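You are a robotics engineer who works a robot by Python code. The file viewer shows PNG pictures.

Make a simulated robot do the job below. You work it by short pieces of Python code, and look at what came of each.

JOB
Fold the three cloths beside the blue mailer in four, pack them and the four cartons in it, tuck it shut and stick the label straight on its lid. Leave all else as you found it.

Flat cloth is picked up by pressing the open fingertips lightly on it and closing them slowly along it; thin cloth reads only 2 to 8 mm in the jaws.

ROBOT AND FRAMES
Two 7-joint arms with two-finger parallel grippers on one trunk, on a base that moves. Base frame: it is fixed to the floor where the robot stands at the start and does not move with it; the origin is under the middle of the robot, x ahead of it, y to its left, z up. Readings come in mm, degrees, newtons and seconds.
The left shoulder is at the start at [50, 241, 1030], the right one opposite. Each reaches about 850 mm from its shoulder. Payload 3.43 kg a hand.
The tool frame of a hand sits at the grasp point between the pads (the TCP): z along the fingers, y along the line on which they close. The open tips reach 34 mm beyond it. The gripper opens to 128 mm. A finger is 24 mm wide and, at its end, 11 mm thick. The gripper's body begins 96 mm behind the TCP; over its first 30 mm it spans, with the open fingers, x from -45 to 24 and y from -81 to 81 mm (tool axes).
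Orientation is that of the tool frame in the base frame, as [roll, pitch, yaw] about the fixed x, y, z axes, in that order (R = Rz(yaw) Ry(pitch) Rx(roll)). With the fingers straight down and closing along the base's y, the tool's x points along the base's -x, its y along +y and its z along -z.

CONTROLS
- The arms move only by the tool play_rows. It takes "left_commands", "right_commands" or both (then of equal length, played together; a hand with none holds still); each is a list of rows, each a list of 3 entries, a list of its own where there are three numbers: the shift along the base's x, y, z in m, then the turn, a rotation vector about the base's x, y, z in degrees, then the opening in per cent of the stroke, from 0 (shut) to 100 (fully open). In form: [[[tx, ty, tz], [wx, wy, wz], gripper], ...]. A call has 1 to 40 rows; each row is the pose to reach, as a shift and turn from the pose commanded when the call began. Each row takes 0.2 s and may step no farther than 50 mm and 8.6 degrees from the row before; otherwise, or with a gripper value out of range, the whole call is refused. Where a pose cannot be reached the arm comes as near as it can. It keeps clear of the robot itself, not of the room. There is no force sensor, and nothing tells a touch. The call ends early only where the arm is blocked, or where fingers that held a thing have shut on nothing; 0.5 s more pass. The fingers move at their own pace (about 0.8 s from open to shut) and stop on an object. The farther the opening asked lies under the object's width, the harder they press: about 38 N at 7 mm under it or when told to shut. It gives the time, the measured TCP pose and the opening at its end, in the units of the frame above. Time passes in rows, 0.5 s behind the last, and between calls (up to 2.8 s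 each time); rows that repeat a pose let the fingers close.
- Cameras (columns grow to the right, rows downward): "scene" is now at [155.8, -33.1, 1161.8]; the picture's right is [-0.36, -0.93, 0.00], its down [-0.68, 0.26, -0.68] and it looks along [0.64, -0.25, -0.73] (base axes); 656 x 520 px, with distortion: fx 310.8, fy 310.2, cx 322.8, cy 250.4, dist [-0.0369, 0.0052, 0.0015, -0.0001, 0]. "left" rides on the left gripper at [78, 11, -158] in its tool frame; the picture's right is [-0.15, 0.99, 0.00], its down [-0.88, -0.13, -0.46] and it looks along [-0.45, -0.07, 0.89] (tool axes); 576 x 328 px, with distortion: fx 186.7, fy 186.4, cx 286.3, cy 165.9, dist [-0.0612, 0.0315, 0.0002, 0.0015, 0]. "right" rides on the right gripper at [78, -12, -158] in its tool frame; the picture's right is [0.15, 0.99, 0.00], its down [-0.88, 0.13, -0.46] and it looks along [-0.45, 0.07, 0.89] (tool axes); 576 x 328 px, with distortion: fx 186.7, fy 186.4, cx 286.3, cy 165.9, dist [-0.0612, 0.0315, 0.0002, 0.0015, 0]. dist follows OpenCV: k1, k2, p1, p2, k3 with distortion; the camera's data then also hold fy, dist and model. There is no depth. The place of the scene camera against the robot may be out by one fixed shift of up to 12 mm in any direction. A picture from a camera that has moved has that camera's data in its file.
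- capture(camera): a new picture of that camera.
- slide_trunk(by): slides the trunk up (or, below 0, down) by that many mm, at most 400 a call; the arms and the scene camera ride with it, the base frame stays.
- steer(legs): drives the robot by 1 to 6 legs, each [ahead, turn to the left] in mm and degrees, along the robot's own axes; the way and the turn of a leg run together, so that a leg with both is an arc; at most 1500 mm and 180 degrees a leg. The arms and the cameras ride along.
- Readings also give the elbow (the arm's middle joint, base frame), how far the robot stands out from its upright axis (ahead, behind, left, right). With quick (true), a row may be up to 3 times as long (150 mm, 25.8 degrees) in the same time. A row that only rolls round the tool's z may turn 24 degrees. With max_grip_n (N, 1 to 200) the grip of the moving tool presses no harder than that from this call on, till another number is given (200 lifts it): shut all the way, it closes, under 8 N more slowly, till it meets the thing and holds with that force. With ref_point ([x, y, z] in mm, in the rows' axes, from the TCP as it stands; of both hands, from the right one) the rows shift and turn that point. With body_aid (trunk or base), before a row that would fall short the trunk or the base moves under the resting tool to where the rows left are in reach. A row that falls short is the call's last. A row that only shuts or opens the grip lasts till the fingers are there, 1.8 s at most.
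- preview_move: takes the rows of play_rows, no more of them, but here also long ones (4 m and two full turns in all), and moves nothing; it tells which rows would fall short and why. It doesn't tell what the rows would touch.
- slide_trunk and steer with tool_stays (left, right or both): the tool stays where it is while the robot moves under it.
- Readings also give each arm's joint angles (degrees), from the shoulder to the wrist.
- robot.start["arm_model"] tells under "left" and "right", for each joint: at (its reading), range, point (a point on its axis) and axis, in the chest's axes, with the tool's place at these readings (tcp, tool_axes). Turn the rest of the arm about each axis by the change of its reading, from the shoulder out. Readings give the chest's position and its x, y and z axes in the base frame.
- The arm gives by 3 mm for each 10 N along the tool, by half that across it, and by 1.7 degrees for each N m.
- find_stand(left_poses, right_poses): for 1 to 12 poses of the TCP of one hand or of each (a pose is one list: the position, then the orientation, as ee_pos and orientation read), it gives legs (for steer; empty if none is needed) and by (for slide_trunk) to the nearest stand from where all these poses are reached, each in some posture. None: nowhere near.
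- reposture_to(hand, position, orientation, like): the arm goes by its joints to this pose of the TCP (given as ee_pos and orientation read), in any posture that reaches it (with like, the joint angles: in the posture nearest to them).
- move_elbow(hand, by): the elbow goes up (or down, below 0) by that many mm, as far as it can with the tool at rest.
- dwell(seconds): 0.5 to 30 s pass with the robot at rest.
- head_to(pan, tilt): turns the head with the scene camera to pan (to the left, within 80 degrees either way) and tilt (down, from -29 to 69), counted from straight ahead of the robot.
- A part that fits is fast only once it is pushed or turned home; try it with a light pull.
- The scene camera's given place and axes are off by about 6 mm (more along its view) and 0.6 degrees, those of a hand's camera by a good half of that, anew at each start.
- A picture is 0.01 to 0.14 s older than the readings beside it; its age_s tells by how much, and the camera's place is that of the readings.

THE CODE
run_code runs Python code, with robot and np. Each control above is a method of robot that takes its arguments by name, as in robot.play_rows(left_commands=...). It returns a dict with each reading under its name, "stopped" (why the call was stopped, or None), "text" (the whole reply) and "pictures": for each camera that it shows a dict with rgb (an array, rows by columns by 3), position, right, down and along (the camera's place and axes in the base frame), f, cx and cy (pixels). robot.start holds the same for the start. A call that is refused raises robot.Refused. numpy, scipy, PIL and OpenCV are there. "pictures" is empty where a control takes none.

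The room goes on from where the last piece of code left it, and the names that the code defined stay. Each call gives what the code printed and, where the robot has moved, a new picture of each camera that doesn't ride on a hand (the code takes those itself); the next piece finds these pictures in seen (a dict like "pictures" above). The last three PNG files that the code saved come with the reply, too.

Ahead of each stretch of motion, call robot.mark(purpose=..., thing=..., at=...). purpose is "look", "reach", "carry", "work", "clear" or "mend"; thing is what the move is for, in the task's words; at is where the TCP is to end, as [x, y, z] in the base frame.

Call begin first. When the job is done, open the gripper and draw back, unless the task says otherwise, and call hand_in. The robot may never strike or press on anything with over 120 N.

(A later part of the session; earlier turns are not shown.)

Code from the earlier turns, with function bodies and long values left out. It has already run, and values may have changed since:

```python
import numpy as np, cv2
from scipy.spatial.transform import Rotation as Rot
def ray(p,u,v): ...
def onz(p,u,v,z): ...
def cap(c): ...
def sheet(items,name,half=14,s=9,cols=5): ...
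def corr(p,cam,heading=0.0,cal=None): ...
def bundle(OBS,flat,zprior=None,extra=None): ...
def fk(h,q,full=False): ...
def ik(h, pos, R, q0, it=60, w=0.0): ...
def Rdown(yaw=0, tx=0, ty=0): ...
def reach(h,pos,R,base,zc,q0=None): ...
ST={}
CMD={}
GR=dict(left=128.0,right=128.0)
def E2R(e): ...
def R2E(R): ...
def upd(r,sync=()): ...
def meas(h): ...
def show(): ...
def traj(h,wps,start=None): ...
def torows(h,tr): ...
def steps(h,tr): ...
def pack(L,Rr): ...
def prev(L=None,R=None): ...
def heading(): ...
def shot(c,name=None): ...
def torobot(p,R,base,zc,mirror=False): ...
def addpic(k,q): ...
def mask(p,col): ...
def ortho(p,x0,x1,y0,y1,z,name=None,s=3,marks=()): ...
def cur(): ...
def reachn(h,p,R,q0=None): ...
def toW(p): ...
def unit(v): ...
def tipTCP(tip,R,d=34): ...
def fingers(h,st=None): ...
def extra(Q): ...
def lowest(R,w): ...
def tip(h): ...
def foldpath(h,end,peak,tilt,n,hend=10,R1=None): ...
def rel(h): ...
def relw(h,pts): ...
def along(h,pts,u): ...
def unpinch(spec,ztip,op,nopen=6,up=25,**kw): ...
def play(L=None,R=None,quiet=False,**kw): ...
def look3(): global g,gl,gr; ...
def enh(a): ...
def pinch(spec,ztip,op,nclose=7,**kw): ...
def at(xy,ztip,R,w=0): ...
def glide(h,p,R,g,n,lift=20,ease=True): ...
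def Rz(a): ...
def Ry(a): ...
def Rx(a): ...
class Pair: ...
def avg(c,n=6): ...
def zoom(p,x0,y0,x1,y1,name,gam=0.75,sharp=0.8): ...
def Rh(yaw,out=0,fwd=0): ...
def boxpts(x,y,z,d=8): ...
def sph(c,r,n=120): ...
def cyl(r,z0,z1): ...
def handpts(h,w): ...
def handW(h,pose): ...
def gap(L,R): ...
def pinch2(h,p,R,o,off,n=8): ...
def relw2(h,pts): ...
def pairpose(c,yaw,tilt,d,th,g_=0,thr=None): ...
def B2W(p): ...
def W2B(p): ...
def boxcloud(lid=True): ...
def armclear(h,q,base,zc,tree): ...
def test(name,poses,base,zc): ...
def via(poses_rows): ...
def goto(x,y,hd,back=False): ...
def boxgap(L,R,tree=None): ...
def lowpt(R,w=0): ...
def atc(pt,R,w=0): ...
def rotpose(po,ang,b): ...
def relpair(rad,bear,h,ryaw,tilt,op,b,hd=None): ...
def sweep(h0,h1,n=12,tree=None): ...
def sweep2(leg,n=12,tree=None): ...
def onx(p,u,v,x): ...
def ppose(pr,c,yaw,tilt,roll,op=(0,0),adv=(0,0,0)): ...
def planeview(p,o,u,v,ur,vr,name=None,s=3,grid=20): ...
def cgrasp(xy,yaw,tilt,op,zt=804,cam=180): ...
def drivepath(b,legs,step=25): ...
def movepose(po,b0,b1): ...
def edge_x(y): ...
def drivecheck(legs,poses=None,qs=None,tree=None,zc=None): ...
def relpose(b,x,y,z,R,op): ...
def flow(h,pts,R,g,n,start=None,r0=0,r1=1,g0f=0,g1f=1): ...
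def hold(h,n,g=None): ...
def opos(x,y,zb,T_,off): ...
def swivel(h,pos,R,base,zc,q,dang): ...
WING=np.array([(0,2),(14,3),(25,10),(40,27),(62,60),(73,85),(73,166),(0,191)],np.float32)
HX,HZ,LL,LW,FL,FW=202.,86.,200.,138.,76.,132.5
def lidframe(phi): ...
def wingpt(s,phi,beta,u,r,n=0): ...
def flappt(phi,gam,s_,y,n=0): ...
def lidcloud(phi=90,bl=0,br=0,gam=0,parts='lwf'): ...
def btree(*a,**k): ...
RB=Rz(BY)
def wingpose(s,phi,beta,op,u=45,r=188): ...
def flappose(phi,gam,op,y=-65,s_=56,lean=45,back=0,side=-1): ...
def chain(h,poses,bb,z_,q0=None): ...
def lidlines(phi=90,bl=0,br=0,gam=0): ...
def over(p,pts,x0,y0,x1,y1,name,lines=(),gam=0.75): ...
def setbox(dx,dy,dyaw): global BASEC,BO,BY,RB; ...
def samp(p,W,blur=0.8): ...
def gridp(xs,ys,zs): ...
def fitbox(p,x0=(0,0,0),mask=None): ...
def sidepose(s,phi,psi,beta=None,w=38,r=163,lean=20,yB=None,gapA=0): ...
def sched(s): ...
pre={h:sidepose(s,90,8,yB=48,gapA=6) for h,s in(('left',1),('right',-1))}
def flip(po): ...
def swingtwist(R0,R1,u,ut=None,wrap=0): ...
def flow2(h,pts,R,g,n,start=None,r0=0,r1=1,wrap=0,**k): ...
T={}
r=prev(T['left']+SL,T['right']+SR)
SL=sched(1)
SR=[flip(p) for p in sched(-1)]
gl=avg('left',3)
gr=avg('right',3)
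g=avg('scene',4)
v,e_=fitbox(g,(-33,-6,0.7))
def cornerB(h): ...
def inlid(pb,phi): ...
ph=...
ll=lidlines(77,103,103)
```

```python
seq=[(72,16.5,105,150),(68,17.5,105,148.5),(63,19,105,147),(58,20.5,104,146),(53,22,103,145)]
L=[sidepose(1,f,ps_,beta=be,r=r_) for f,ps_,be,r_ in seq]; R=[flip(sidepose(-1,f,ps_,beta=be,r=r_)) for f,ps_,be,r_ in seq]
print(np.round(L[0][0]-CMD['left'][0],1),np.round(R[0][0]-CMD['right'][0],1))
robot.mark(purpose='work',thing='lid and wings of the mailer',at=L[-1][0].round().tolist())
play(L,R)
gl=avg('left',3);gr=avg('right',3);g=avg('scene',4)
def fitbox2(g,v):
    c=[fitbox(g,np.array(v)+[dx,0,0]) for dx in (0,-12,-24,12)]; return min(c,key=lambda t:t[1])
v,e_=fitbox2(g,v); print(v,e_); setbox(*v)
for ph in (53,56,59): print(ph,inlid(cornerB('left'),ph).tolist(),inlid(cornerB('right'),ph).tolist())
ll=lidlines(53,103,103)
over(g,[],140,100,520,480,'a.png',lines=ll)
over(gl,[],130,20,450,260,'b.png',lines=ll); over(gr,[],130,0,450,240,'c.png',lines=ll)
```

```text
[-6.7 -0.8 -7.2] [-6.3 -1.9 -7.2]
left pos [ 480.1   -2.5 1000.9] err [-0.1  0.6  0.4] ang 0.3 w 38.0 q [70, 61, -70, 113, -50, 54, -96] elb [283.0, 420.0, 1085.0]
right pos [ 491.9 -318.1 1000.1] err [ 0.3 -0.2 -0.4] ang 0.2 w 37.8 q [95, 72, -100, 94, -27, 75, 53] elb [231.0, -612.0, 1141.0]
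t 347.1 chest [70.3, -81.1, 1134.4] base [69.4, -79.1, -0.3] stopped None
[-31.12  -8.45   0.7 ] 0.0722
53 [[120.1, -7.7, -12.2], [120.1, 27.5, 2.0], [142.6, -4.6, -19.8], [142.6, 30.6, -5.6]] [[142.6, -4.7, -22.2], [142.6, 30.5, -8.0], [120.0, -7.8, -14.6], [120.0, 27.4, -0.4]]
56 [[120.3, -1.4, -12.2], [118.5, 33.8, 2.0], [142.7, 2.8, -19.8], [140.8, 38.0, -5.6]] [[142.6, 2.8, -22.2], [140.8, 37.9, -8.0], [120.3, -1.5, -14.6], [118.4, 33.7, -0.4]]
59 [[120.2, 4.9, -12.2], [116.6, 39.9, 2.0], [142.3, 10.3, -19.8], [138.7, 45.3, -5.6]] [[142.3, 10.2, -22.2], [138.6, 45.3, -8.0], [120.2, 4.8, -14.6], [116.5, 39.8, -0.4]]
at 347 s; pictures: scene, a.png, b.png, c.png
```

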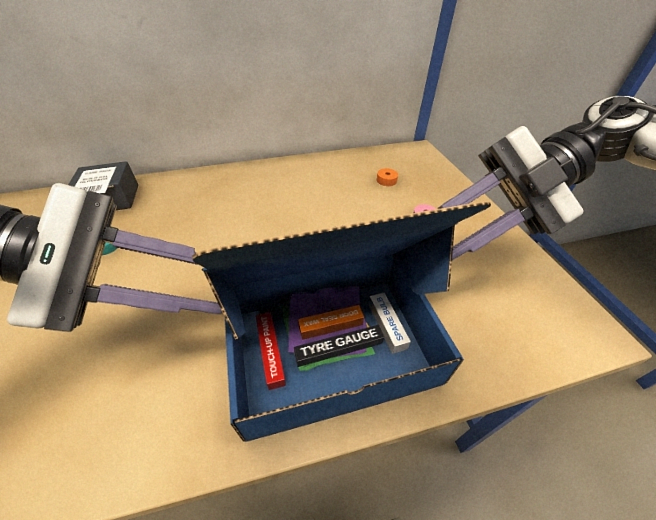

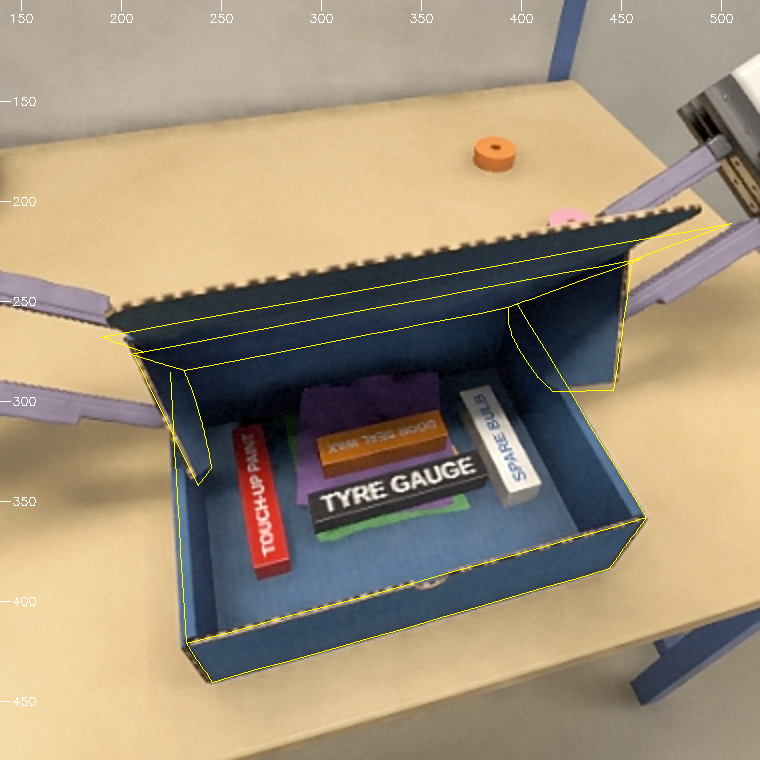

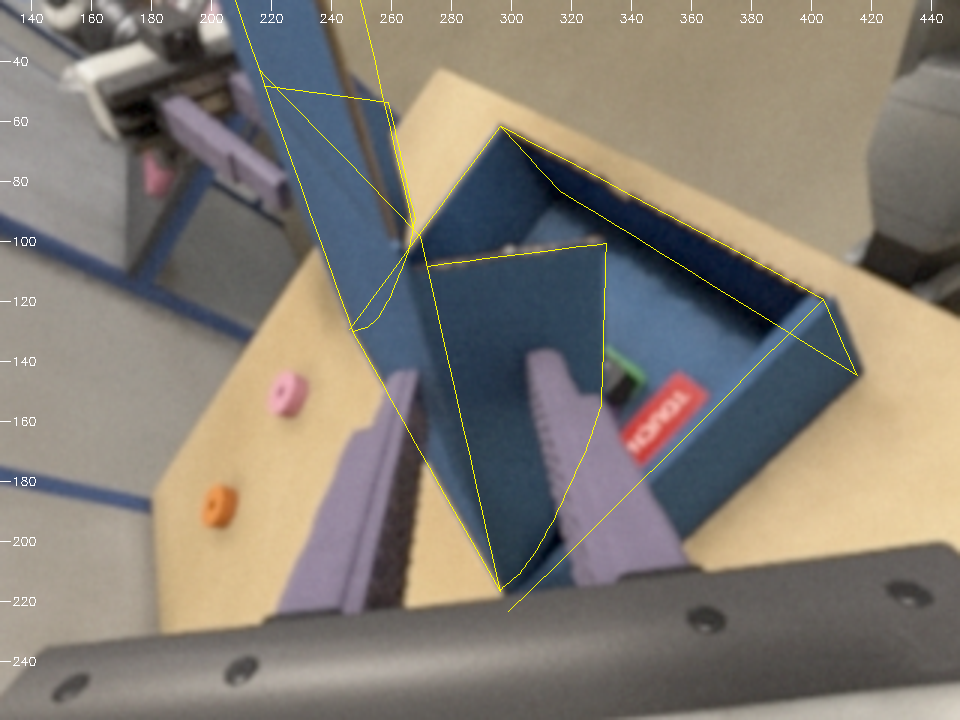

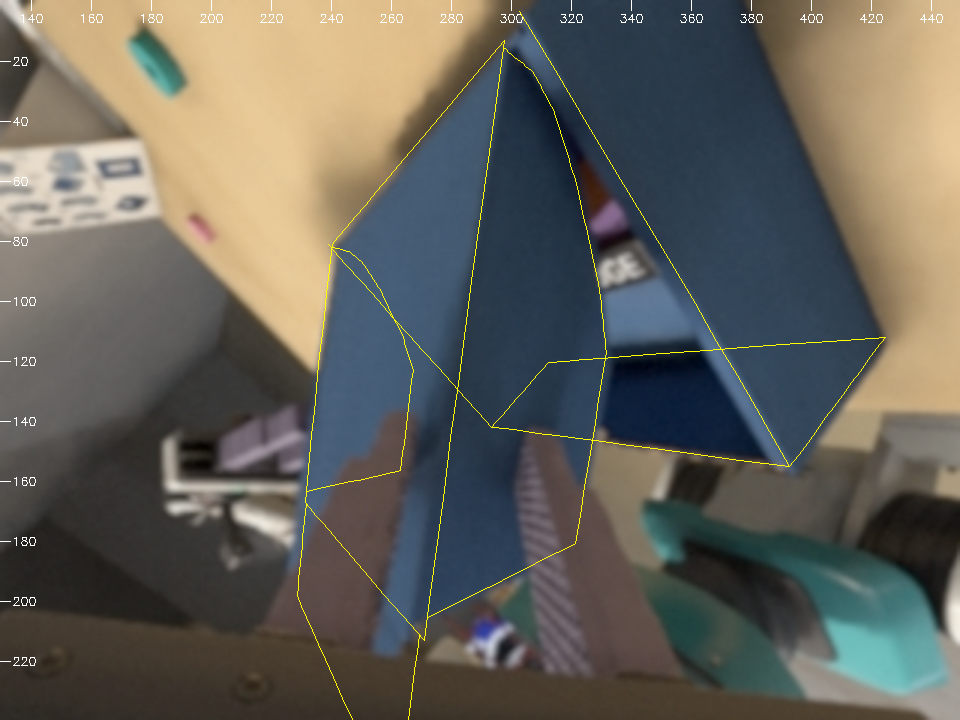

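```python
seq=[(50,23.5,102,143),(45,25.5,99,144),(40,27.5,96,146),(35,29,93,148),(31,30,90,150)]
L=[sidepose(1,f,ps_,beta=be,r=r_) for f,ps_,be,r_ in seq]; R=[flip(sidepose(-1,f,ps_,beta=be,r=r_)) for f,ps_,be,r_ in seq]
L+=[sidepose(1,30.5,32,yB=3,r=150)]
def fpose(phi,gam,op,s_=52,back=0,n=0):
    po=flip(flappose(phi,gam,op,y=-113.5,s_=s_,lean=90,back=back))
    er,en=lidframe(phi); G=np.radians(gam); nn=-np.sin(G)*er+np.cos(G)*en
    return (po[0]+RB@nn*n,po[1],po[2])
f0=fpose(30.5,0,26,back=34)
R+=flow2('right',[R[-1][0]-R[-1][1][:,2]*32,f0[0]+[35,-12,-12],f0[0]],f0[1],26,8,start=R[-1],r0=0.15,g0f=0.4)
BOXT=btree(30.5,90,90,0); print(boxgap(L,R)); prev(L,R)
b,zc=cur(); c=chain('right',R+[fpose(30,ga,0) for ga in range(0,105,8)],b,zc,ST['right_joint angles'])
for k in range(4,len(c),3): print(k,c[k])
play(L,R)
gl=avg('left',3);gr=avg('right',3);g=avg('scene',4)
ll=lidlines(30.5,90,90)
over(g,[],140,180,560,500,'a.png',lines=ll)
over(gl,[],130,20,450,260,'b.png',lines=ll); over(gr,[],130,0,450,240,'c.png',lines=ll)
```

```text
[[5, 1, 1, 1, 1, 3], [5, 1, 1, 1, 1, 9, 19, 26, 28, 27, 28, 24, 20]]
rows 13 {'left': (np.float64(12.0), np.float64(5.4)), 'right': (np.float64(23.8), np.float64(5.4))}
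every row is in reach
4 ([64, 84, -68, 111, -42, 66, 39], np.float64(0.0), np.float64(0.0))
7 ([56, 87, -62, 104, -29, 72, 29], np.float64(0.0), np.float64(0.0))
10 ([42, 97, -63, 108, -7, 76, 10], np.float64(0.0), np.float64(0.0))
13 ([33, 97, -62, 116, 2, 72, 1], np.float64(0.0), np.float64(0.0))
16 ([28, 96, -61, 115, 2, 72, -27], np.float64(0.0), np.float64(0.0))
19 ([24, 93, -59, 113, 0, 72, -53], np.float64(0.0), np.float64(0.0))
22 ([21, 89, -56, 109, -2, 72, -76], np.float64(0.0), np.float64(0.0))
25 ([18, 84, -51, 105, -5, 72, -97], np.float64(0.0), np.float64(0.0))
left pos [438.2  -1.5 966.2] err [-0.3  0.3  0. ] ang 0.3 w 37.8 q [69, 67, -72, 128, -70, 47, -101] elb [255.0, 437.0, 1091.0]
right pos [ 360.6 -347.9 1014.6] err [-0.4 -0.1  0.7] ang 0.4 w 27.7 q [89, 98, -112, 111, -4, 78, 9] elb [93.0, -632.0, 1127.0]
t 350.1 chest [70.1, -81.1, 1134.5] base [69.4, -79.1, -0.3] stopped None
at 350 s; pictures: scene, a.png, b.png, c.png
```

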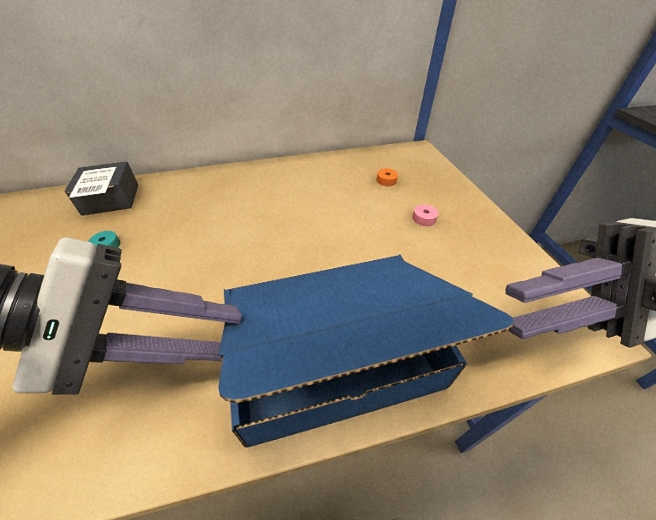

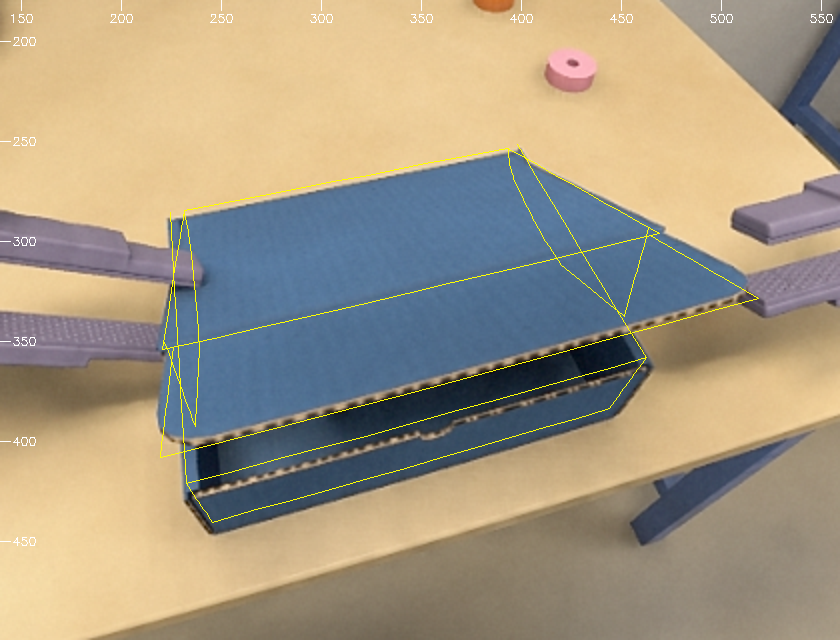

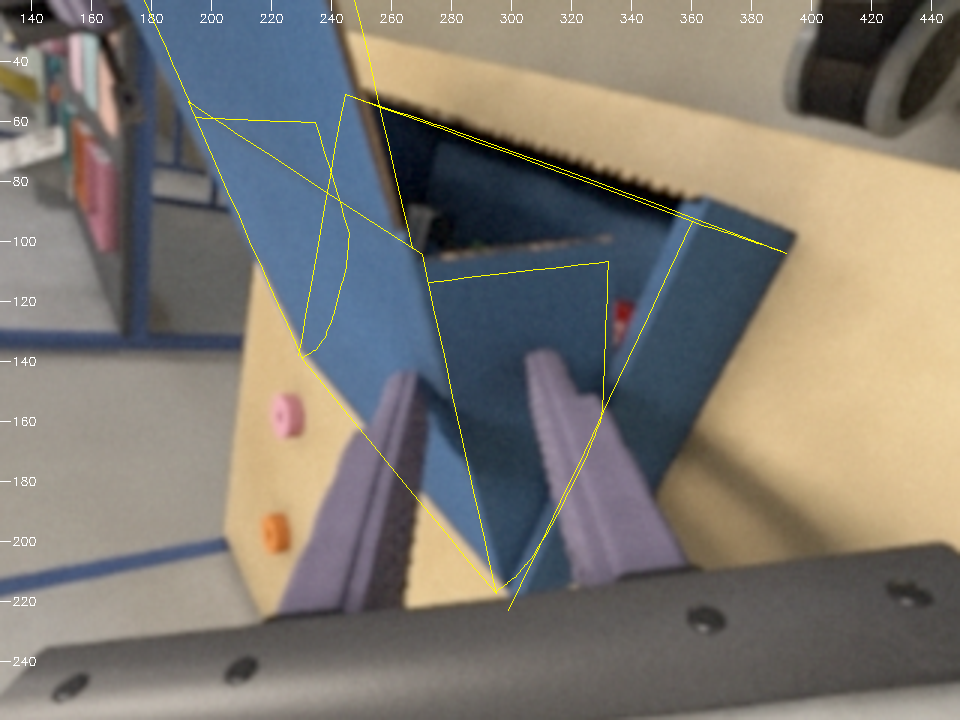

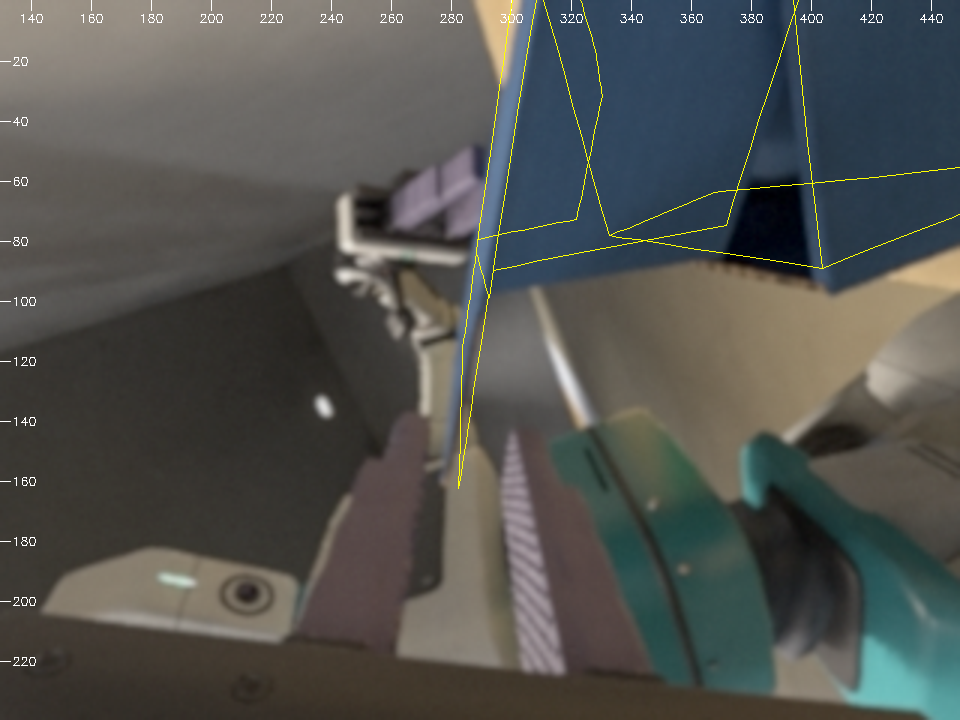

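```python
front=lambda F:F[:,0]<25
v,e_=fitbox(g,(-37,-9,0.7),mask=front); print(v,e_); setbox(*v)
for ph in (31,32,33): print(ph,inlid(cornerB('left'),ph).tolist())
ll=lidlines(32,90,90,-1)
over(g,[],180,230,540,470,'a.png',lines=ll)
over(gl,[],180,20,420,240,'b.png',lines=ll); over(gr,[],230,0,450,200,'c.png',lines=ll)
```

```text
[-38.03  -9.88   0.85] 0.0142
31 [[121.2, -8.5, -9.3], [120.9, 23.7, 10.9], [143.8, -3.9, -16.2], [143.4, 28.3, 4.0]]
32 [[121.4, -6.4, -9.3], [120.5, 25.8, 10.9], [143.8, -1.4, -16.2], [142.9, 30.8, 4.0]]
33 [[121.5, -4.3, -9.3], [120.0, 27.9, 10.9], [143.8, 1.1, -16.2], [142.4, 33.2, 4.0]]
at 350 s; pictures: a.png, b.png, c.png
```

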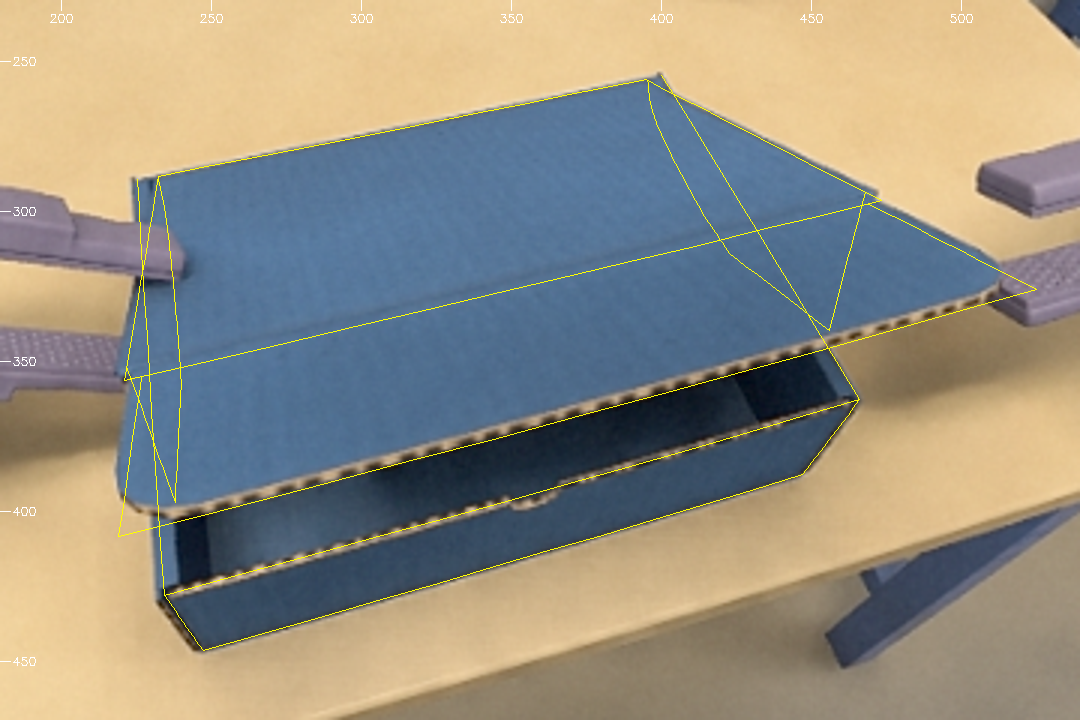

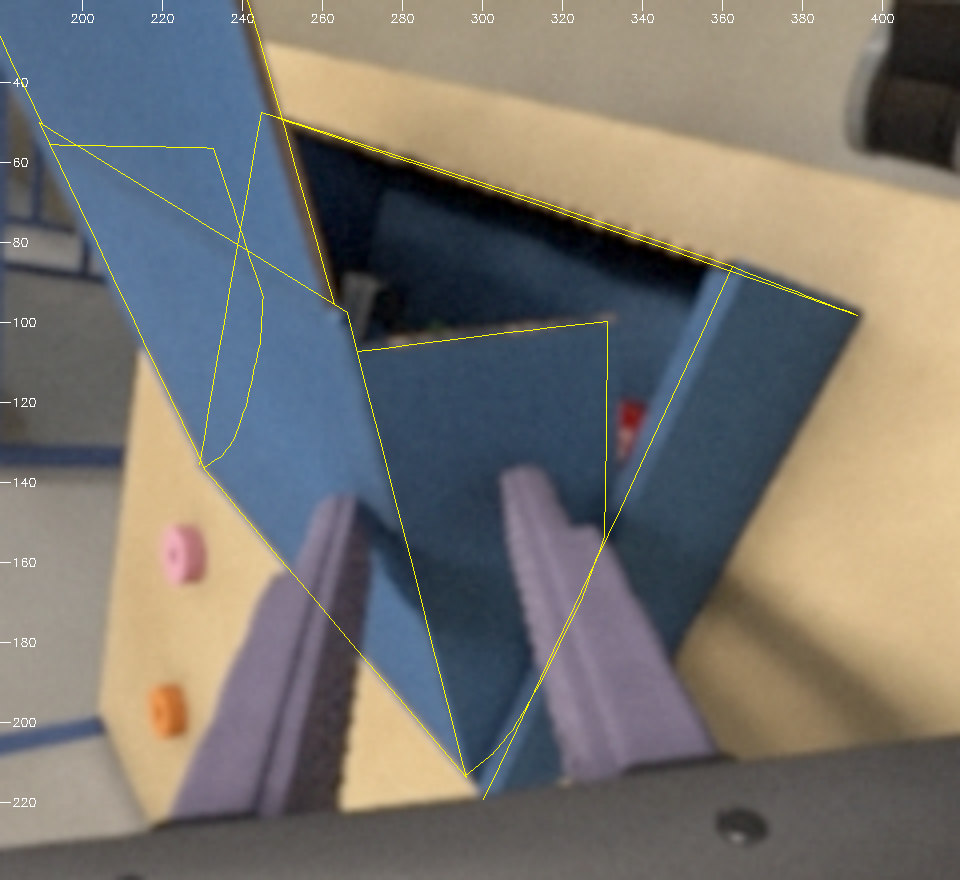

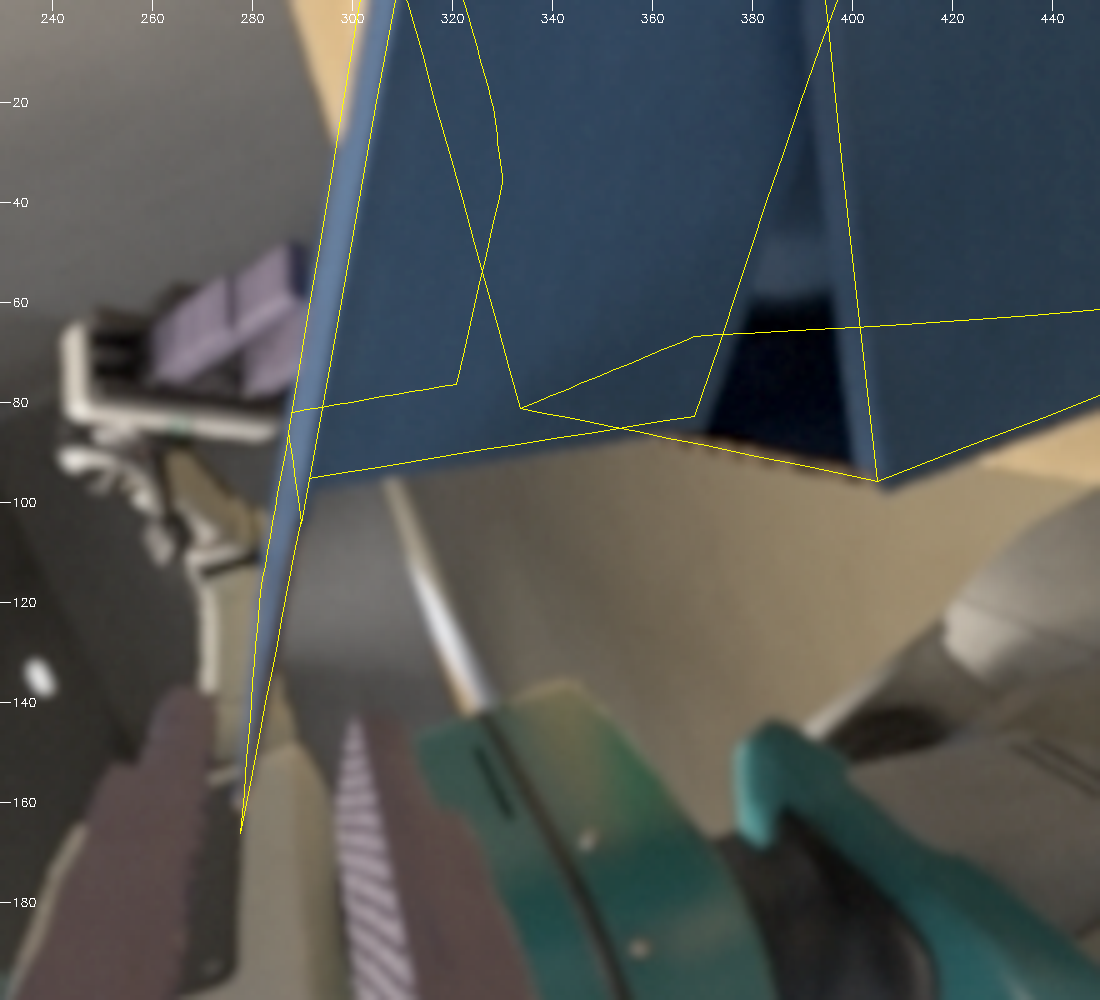

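```python
print(WING)
look3()
over(g,[],100,150,560,520,'a.png',lines=lidlines(32,110,110,-1))
over(gr,[],0,0,576,328,'b.png',lines=lidlines(32,110,110,-1))
over(gl,[],0,0,576,328,'c.png',lines=lidlines(32,110,110,-1))
show()
```

```text
[[  0.   2.]
 [ 14.   3.]
 [ 25.  10.]
 [ 40.  27.]
 [ 62.  60.]
 [ 73.  85.]
 [ 73. 166.]
 [  0. 191.]]
left pos [438.2  -1.5 966.2] err [-0.3  0.3  0. ] ang 0.3 w 37.8 q [69, 67, -72, 128, -70, 47, -101] elb [255.0, 437.0, 1091.0]
right pos [ 360.6 -347.9 1014.6] err [-0.4 -0.1  0.7] ang 0.4 w 27.7 q [89, 98, -112, 111, -4, 78, 9] elb [93.0, -632.0, 1127.0]
t 350.1 chest [70.1, -81.1, 1134.5] base [69.4, -79.1, -0.3] stopped None
at 350 s; pictures: a.png, b.png, c.png
```

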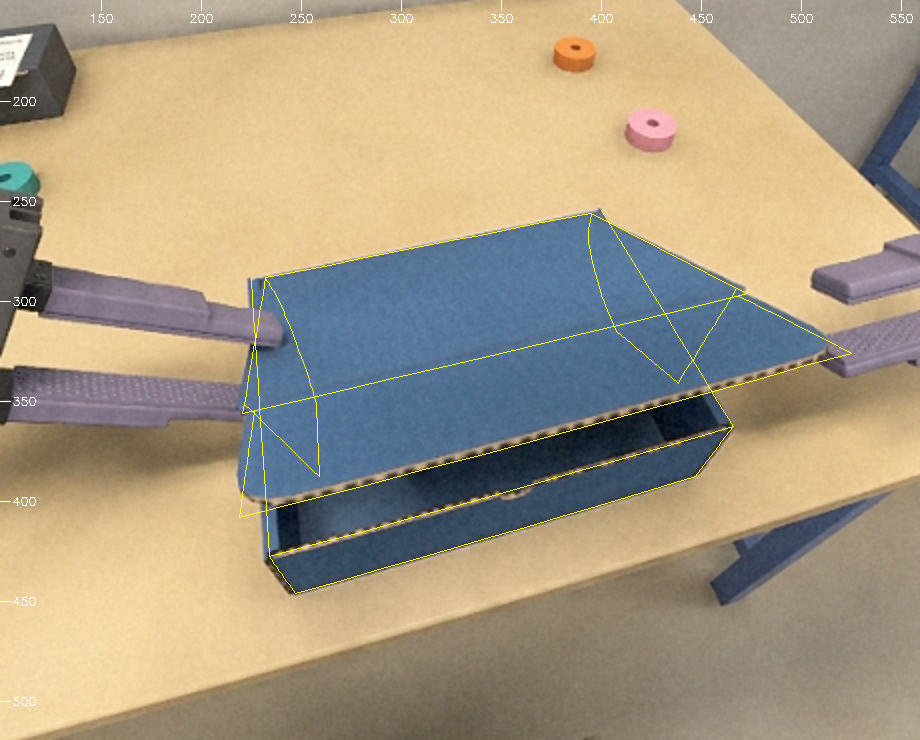

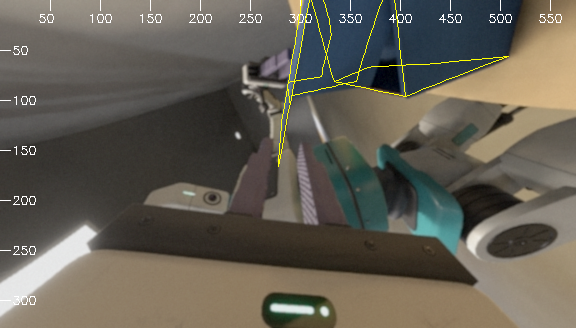

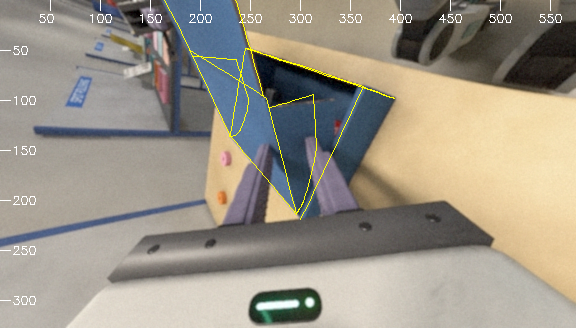

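```python
gr=avg('right',6); gl=avg('left',6); g=avg('scene',6)
zoom(gr,220,0,420,220,'a.png',gam=0.6)
over(gr,[],220,0,420,220,'b.png',lines=lidlines(33.5,90,90,-1),gam=0.6)
over(gl,[],150,0,420,230,'c.png',lines=lidlines(33.5,90,90,-1),gam=0.6)
```

```text
at 350 s; pictures: a.png, b.png, c.png
```

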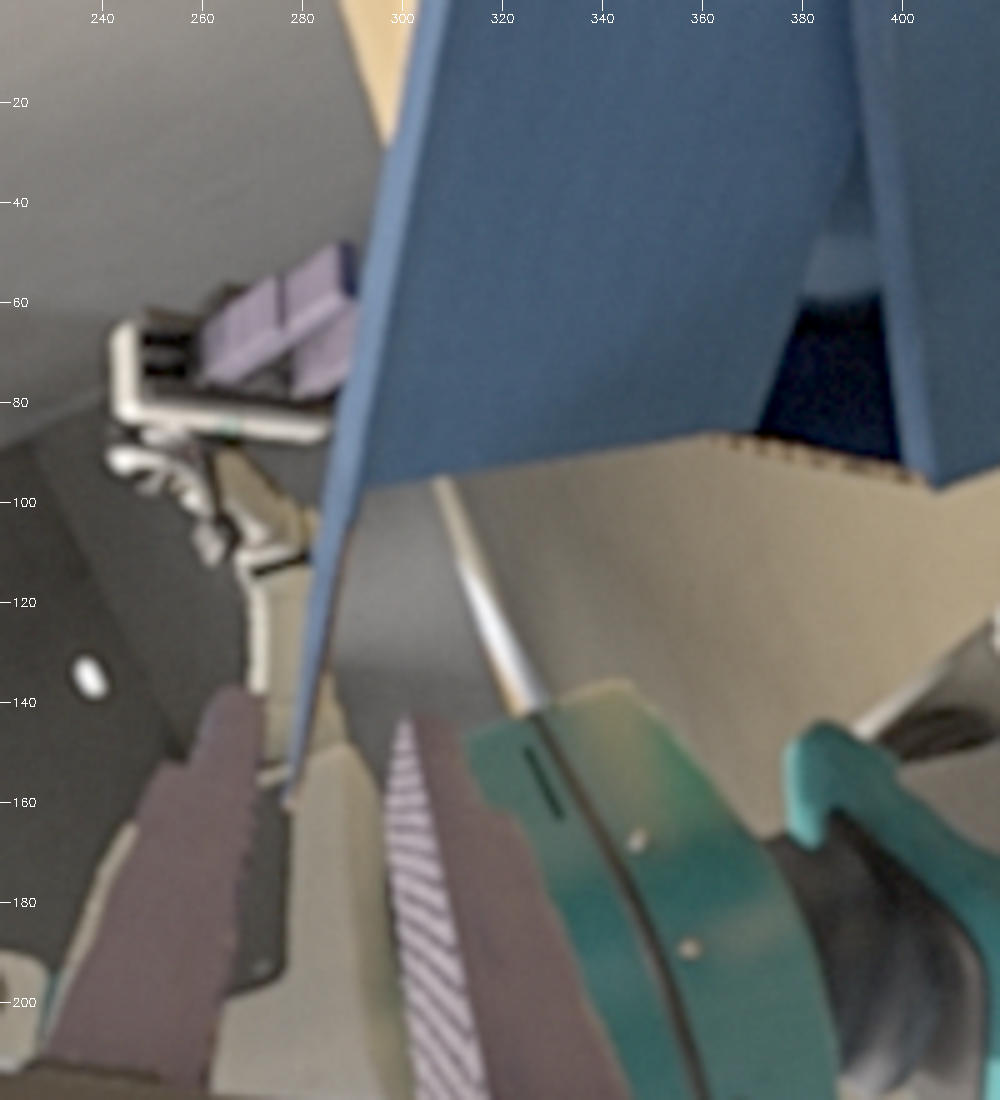

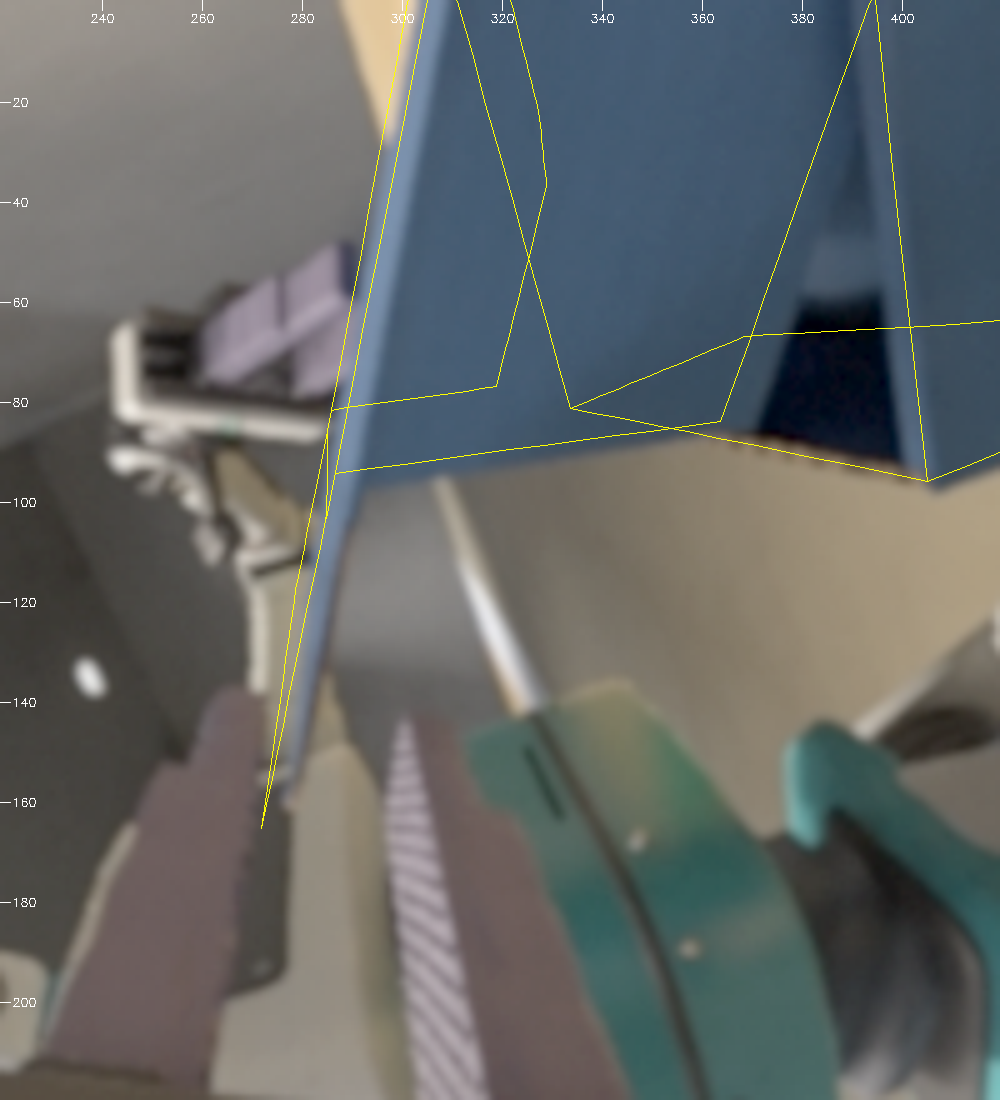

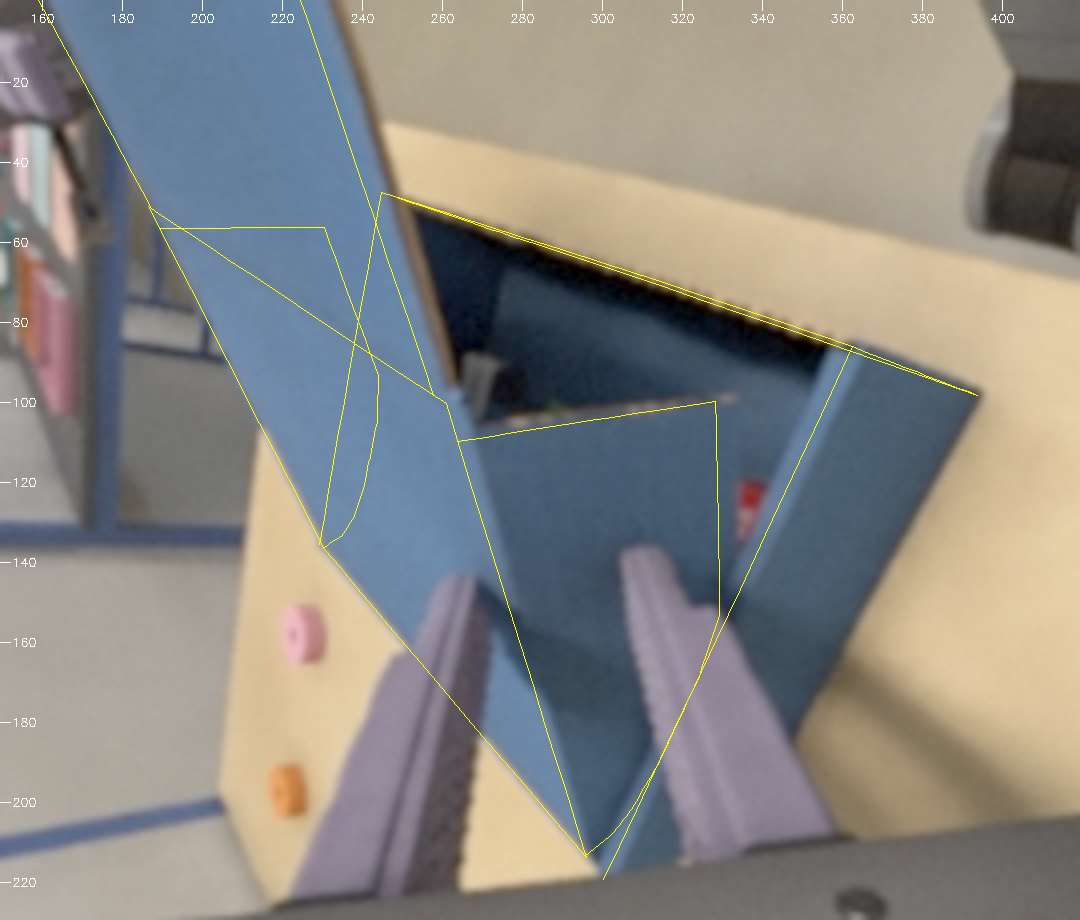

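```python
def ony(p,uv,yb):
    out=[]
    for u in np.atleast_2d(uv):
        a=onz(p,[u],p['position'][2]-100)[0] if False else None
        d=ray(p,u) if 'ray' in globals() else None
        d=np.array(d).reshape(-1)[-3:]
        o=W2B(np.array(p['position'])[None])[0]; db=RB.T@d
        out.append(o+db*(yb-o[1])/db[1])
    return np.array(out)
```

```text
at 350 s; pictures: none, as the robot has not moved
```

```python
def ony(p,uvs,yb):
    out=[]
    for u,v in uvs:
        o,d=ray(p,u,v); o=W2B(o[None])[0]; db=RB.T@d
        out.append(o+db*(yb-o[1])/db[1])
    return np.array(out)
print('right wing edge',inlid(ony(gr,[(293,97.5),(330,91.5),(362,86)],-139.5),32))
print('right flap tip, fold',inlid(ony(gr,[(277.5,161),(289.5,105)],-132.5),32))
print('left wing edge',inlid(ony(gl,[(269,106),(300,102),(333,99)],139.5),32))
print('left fold',inlid(ony(gl,[(263,96)],134),32))
print('front top corner R',ony(gr,[(407,97.5)],-149),'L',ony(gl,[(363,85.5)],149))
print('current R hand in lid', inlid(cornerB('right'),32))
print('current L hand in lid', inlid(cornerB('left'),32))
base=ST['robot x, y, heading']; zc=ST['chest position'][2]
poses=[fpose(32,-1,26,back=30),fpose(32,-1,26)]+[fpose(32-4*k/6,103*k/6,0) for k in range(7)]+[fpose(24,103,0),fpose(19,103,0)]
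for c,po in zip(chain('right',poses,base,zc,ST['right_joint angles']),poses): print(po[0].round(),c)
```

```text
right wing edge [[192.8   1.9   1.5]
 [180.7  37.1   1.5]
 [170.   67.    1.5]]
right flap tip, fold [[268.9  -2.6  -5.5]
 [201.7   0.   -5.5]]
left wing edge [[193.1  -0.3   1.5]
 [182.5  31.4   1.5]
 [167.1  73.8   1.5]]
left fold [[200.6  -0.9  -4. ]]
front top corner R [[  -2.36758441 -149.           83.41870935]] L [[ -0.78528735 149.          84.78377565]]
current R hand in lid [[258.7  -9.6   8.3]
 [258.   16.4   8.3]
 [234.7 -10.2   8.3]
 [234.   15.8   8.3]]
current L hand in lid [[121.4  -6.4  -9.3]
 [120.5  25.8  10.9]
 [143.8  -1.4 -16.2]
 [142.9  30.8   4. ]]
[ 358. -345. 1020.] ([67, 98, -91, 111, -1, 79, 9], np.float64(0.0), np.float64(0.0))
[ 357. -315. 1020.] ([56, 97, -82, 116, 0, 73, 8], np.float64(0.0), np.float64(0.0))
[ 357. -315. 1020.] ([50, 97, -76, 116, 1, 73, 6], np.float64(0.0), np.float64(0.0))
[ 349. -315. 1003.] ([44, 97, -74, 116, 1, 73, -16], np.float64(0.0), np.float64(0.0))
[ 346. -316.  985.] ([39, 95, -72, 115, 0, 73, -37], np.float64(0.0), np.float64(0.0))
[ 349. -315.  967.] ([35, 93, -70, 112, 0, 73, -57], np.float64(0.0), np.float64(0.0))
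[ 356. -315.  951.] ([31, 90, -68, 110, -1, 73, -75], np.float64(0.0), np.float64(0.0))
[ 367. -315.  938.] ([28, 87, -64, 106, -3, 73, -92], np.float64(0.0), np.float64(0.0))
[ 380. -314.  930.] ([25, 83, -59, 103, -5, 73, -108], np.float64(0.0), np.float64(0.0))
[ 378. -314.  916.] ([20, 82, -56, 102, -6, 74, -113], np.float64(0.0), np.float64(0.0))
[ 376. -314.  899.] ([14, 79, -51, 100, -8, 74, -118], np.float64(0.0), np.float64(0.0))
at 350 s; pictures: none, as the robot has not moved
```

```python
LL=201; WING[-1,1]=193.3; WING[-2,1]=167.7
def presspose(phi,up=0,w=58,rho=25,lam=35,r=165,y=0,dx=0):
    """left hand: rear finger's lowest corner on the lid's top at radius r, front finger hanging in front of the flap"""
    P=np.radians(rho);Lm=np.radians(lam); er,en=lidframe(phi)
    c=np.array([np.cos(P),0,np.sin(P)]); a0=np.array([np.sin(P),0,-np.cos(P)]); ey=np.array([0,1.,0])
    a=a0*np.cos(Lm)-ey*np.sin(Lm); x=-a0*np.sin(Lm)-ey*np.cos(Lm)
    R=np.column_stack([x,np.cross(a,x),a])
    cs=np.array([34*a+xx*x+cc*c for xx in(-12,12) for cc in(w/2,w/2+11)])
    k=np.argmax(cs@en)
    tgt=np.array([HX,y,HZ])+r*er-(1.1+up)*en+[dx,0,0]
    return (B2W((tgt-cs[k])[None])[0],RB@R,w)
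print(CMD['left'][1].round(2))
for lam in (30,40,50):
  for rho in (20,28):
    po=presspose(25,8,rho=rho,lam=lam)
    q=reach('left',po[0],po[1],base,zc,ST['left_joint angles'])
    hp=handW('left',po); m=(np.abs(hp[:,1]+80)<190)
    po0=presspose(0,0,rho=rho,lam=lam); q0=reach('left',po0[0],po0[1],base,zc,q[0])
    print(lam,rho,po[0].round(),q,'minx',hp[m,0].min().round(),'turn',np.degrees(Rot.from_matrix(po[1]@CMD['left'][1].T).magnitude()).round(),q0,'gapR',gap([po],[fpose(25,103,0,s_=54)]))
```

```text
[[-0.89 -0.45  0.07]
 [-0.32  0.51 -0.79]
 [ 0.32 -0.73 -0.6 ]]
30 20 [ 379. -160.  987.] (array([  98.,   17.,  -86.,  133., -111.,   72.,   28.]), np.float64(0.0), np.float64(0.0)) minx 249.0 turn 56.0 (array([  91.,   14.,  -98.,  136., -129.,   70.,   37.]), np.float64(0.0), np.float64(0.0)) gapR [95]
30 28 [ 376. -160.  982.] (array([  99.,   14.,  -90.,  137., -122.,   76.,   34.]), np.float64(0.0), np.float64(0.0)) minx 220.0 turn 53.0 (array([  94.,    9., -104.,  138., -139.,   75.,   44.]), np.float64(0.0), np.float64(0.0)) gapR [94]
40 20 [ 380. -154.  986.] (array([  86.,   26.,  -81.,  138., -121.,   68.,   22.]), np.float64(0.0), np.float64(0.0)) minx 256.0 turn 52.0 (array([  72.,   25.,  -90.,  140., -140.,   69.,   23.]), np.float64(0.0), np.float64(0.0)) gapR [99]
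40 28 [ 377. -154.  980.] (array([  84.,   23.,  -84.,  142., -132.,   73.,   25.]), np.float64(0.0), np.float64(0.0)) minx 230.0 turn 48.0 (array([  71.,   23.,  -95.,  142., -153.,   74.,   25.]), np.float64(0.0), np.float64(0.0)) gapR [97]
50 20 [ 380. -148.  983.] (array([  71.,   34.,  -75.,  141., -127.,   61.,   12.]), np.float64(0.0), np.float64(0.0)) minx 265.0 turn 50.0 (array([  48.,   33.,  -75.,  141., -144.,   62.,    3.]), np.float64(0.0), np.float64(0.0)) gapR [102]
50 28 [ 378. -148.  978.] (array([  65.,   32.,  -75.,  143., -139.,   66.,    9.]), np.float64(12.1), np.float64(1.6)) minx 244.0 turn 45.0 (array([  38.,   32.,  -72.,  143., -155.,   65.,   -5.]), np.float64(1.6), np.float64(0.2)) gapR [100]
at 350 s; pictures: none, as the robot has not moved
```

```python
def presspose(phi,up=0,w=64,chi=33,th=42,ze=0,r=168,y=0,dx=0):
    """left hand pointing to the right and down by th; rear finger's lowest corner on the lid's top at (r,y), front finger hanging in front of the flap"""
    er,en=lidframe(phi); T=np.radians(th); C=np.radians(chi)
    a=np.array([0,-np.cos(T),-np.sin(T)]); u=np.array([0,-np.sin(T),np.cos(T)]); ex=np.array([1.,0,0])
    c=ex*np.cos(C)+u*np.sin(C); x=np.cross(-c,a)
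    R=Rz(ze)@np.column_stack([x,-c,a]); x,c,a=R[:,0],-R[:,1],R[:,2]
    cs=np.array([34*a+xx*x+cc*c for xx in(-12,12) for cc in(w/2,w/2+11)])
    k=np.argmax(cs@en)
    tgt=np.array([HX,y,HZ])+r*er-(1.1+up)*en+[dx,0,0]
    return (B2W((tgt-cs[k])[None])[0],RB@R,w)
def fingerB(po,side):
    p,R,w=po; return W2B(np.array([p+R@[x,side*y,z] for z in(34,0) for x in(-12,12) for y in(w/2,w/2+(11 if z else 18))]))
for th in (35,42,50):
  for chi in (30,40):
    po=presspose(25,8,chi=chi,th=th,y=-15)
    q=reach('left',po[0],po[1],base,zc,ST['left_joint angles'])
    hp=handW('left',po); m=(np.abs(hp[:,1]+80)<190)
    po0=presspose(0,0,chi=chi,th=th,y=-15); q0=reach('left',po0[0],po0[1],base,zc,q[0])
    print(th,chi,po[0].round(),q[0],q[1],'minx',hp[m,0].min().round(),'turn',np.degrees(Rot.from_matrix(po[1]@CMD['left'][1].T).magnitude()).round(),q0[0],q0[1],'gapR',gap([po],[fpose(25,103,0,s_=54)]))
    print('   front finger at shut',fingerB(po0,1)[[0,2,4,6]].round().tolist(),'hand-box',btree(0,90,90,90).query(handW('left',po0)[:-600])[0].min().round())
```

```text
35 30 [ 382. -150.  980.] [  74.   39.  -78.  133. -103.   45.  -24.] 0.0 minx 298.0 turn 35.0 [  56.   39.  -79.  133. -119.   45.  -27.] 0.0 gapR [104]
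   front finger at shut [[-21.0, 3.0, 61.0], [-33.0, -9.0, 78.0], [-21.0, 31.0, 80.0], [-33.0, 19.0, 97.0]] hand-box 3.0
35 40 [ 383. -147.  975.] [  73.   40.  -78.  133. -103.   45.  -35.] 0.0 minx 292.0 turn 25.0 [  55.   39.  -78.  133. -118.   44.  -39.] 0.0 gapR [104]
   front finger at shut [[-15.0, 9.0, 53.0], [-30.0, -2.0, 68.0], [-15.0, 36.0, 73.0], [-30.0, 26.0, 88.0]] hand-box 3.0
42 30 [ 382. -153.  984.] [  81.   34.  -79.  131. -100.   52.  -20.] 0.0 minx 299.0 turn 35.0 [  66.   35.  -83.  133. -117.   51.  -20.] 0.0 gapR [102]
   front finger at shut [[-21.0, 6.0, 63.0], [-33.0, -7.0, 79.0], [-21.0, 32.0, 86.0], [-33.0, 18.0, 102.0]] hand-box 3.0
42 40 [ 383. -149.  980.] [  80.   35.  -79.  131. -100.   52.  -31.] 0.0 minx 293.0 turn 25.0 [  65.   36.  -82.  132. -117.   51.  -32.] 0.0 gapR [102]
   front finger at shut [[-15.0, 13.0, 57.0], [-30.0, 0.0, 70.0], [-15.0, 38.0, 79.0], [-30.0, 25.0, 93.0]] hand-box 3.0
50 30 [ 382. -155.  988.] [ 88.  29. -81. 127. -95.  59. -17.] 0.0 minx 299.0 turn 37.0 [  76.   29.  -87.  130. -112.   56.  -14.] 0.0 gapR [99]
   front finger at shut [[-21.0, 10.0, 67.0], [-33.0, -6.0, 80.0], [-21.0, 31.0, 93.0], [-33.0, 15.0, 106.0]] hand-box 3.0
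50 40 [ 383. -151.  984.] [ 87.  30. -81. 128. -95.  58. -28.] 0.0 minx 294.0 turn 28.0 [  75.   30.  -87.  131. -112.   56.  -25.] 0.0 gapR [99]
   front finger at shut [[-15.0, 17.0, 61.0], [-30.0, 2.0, 72.0], [-15.0, 38.0, 87.0], [-30.0, 24.0, 99.0]] hand-box 3.0
at 350 s; pictures: none, as the robot has not moved
```

```python
po=fpose(32,-2,26,s_=54)
robot.mark(purpose='reach',thing='front flap of the mailer',at=po[0].round().tolist())
Rr=flow('right',[po[0]],po[1],14,5,g0f=0.4)
Rr+=[(po[0],po[1],0)]
r=play(None,Rr,max_grip_n=38)
look3()
over(gr,[],220,0,420,220,'b.png',lines=lidlines(32,90,90,-2),gam=0.6)
over(g,[],100,150,560,520,'a.png',lines=lidlines(32,90,90,-2))
```

```text
left pos [438.2  -1.4 966.1] err [-0.3  0.4 -0.1] ang 0.4 w 37.6 q [70, 67, -73, 128, -70, 47, -101] elb [256.0, 436.0, 1091.0]
right pos [ 355.3 -314.8 1023.1] err [0.2 0.4 0.4] ang 0.2 w 1.9 q [88, 98, -111, 117, -4, 72, 13] elb [95.0, -632.0, 1128.0]
t 351.8 chest [70.0, -81.1, 1134.5] base [69.4, -79.1, -0.3] stopped None
at 352 s; pictures: scene, b.png, a.png
```

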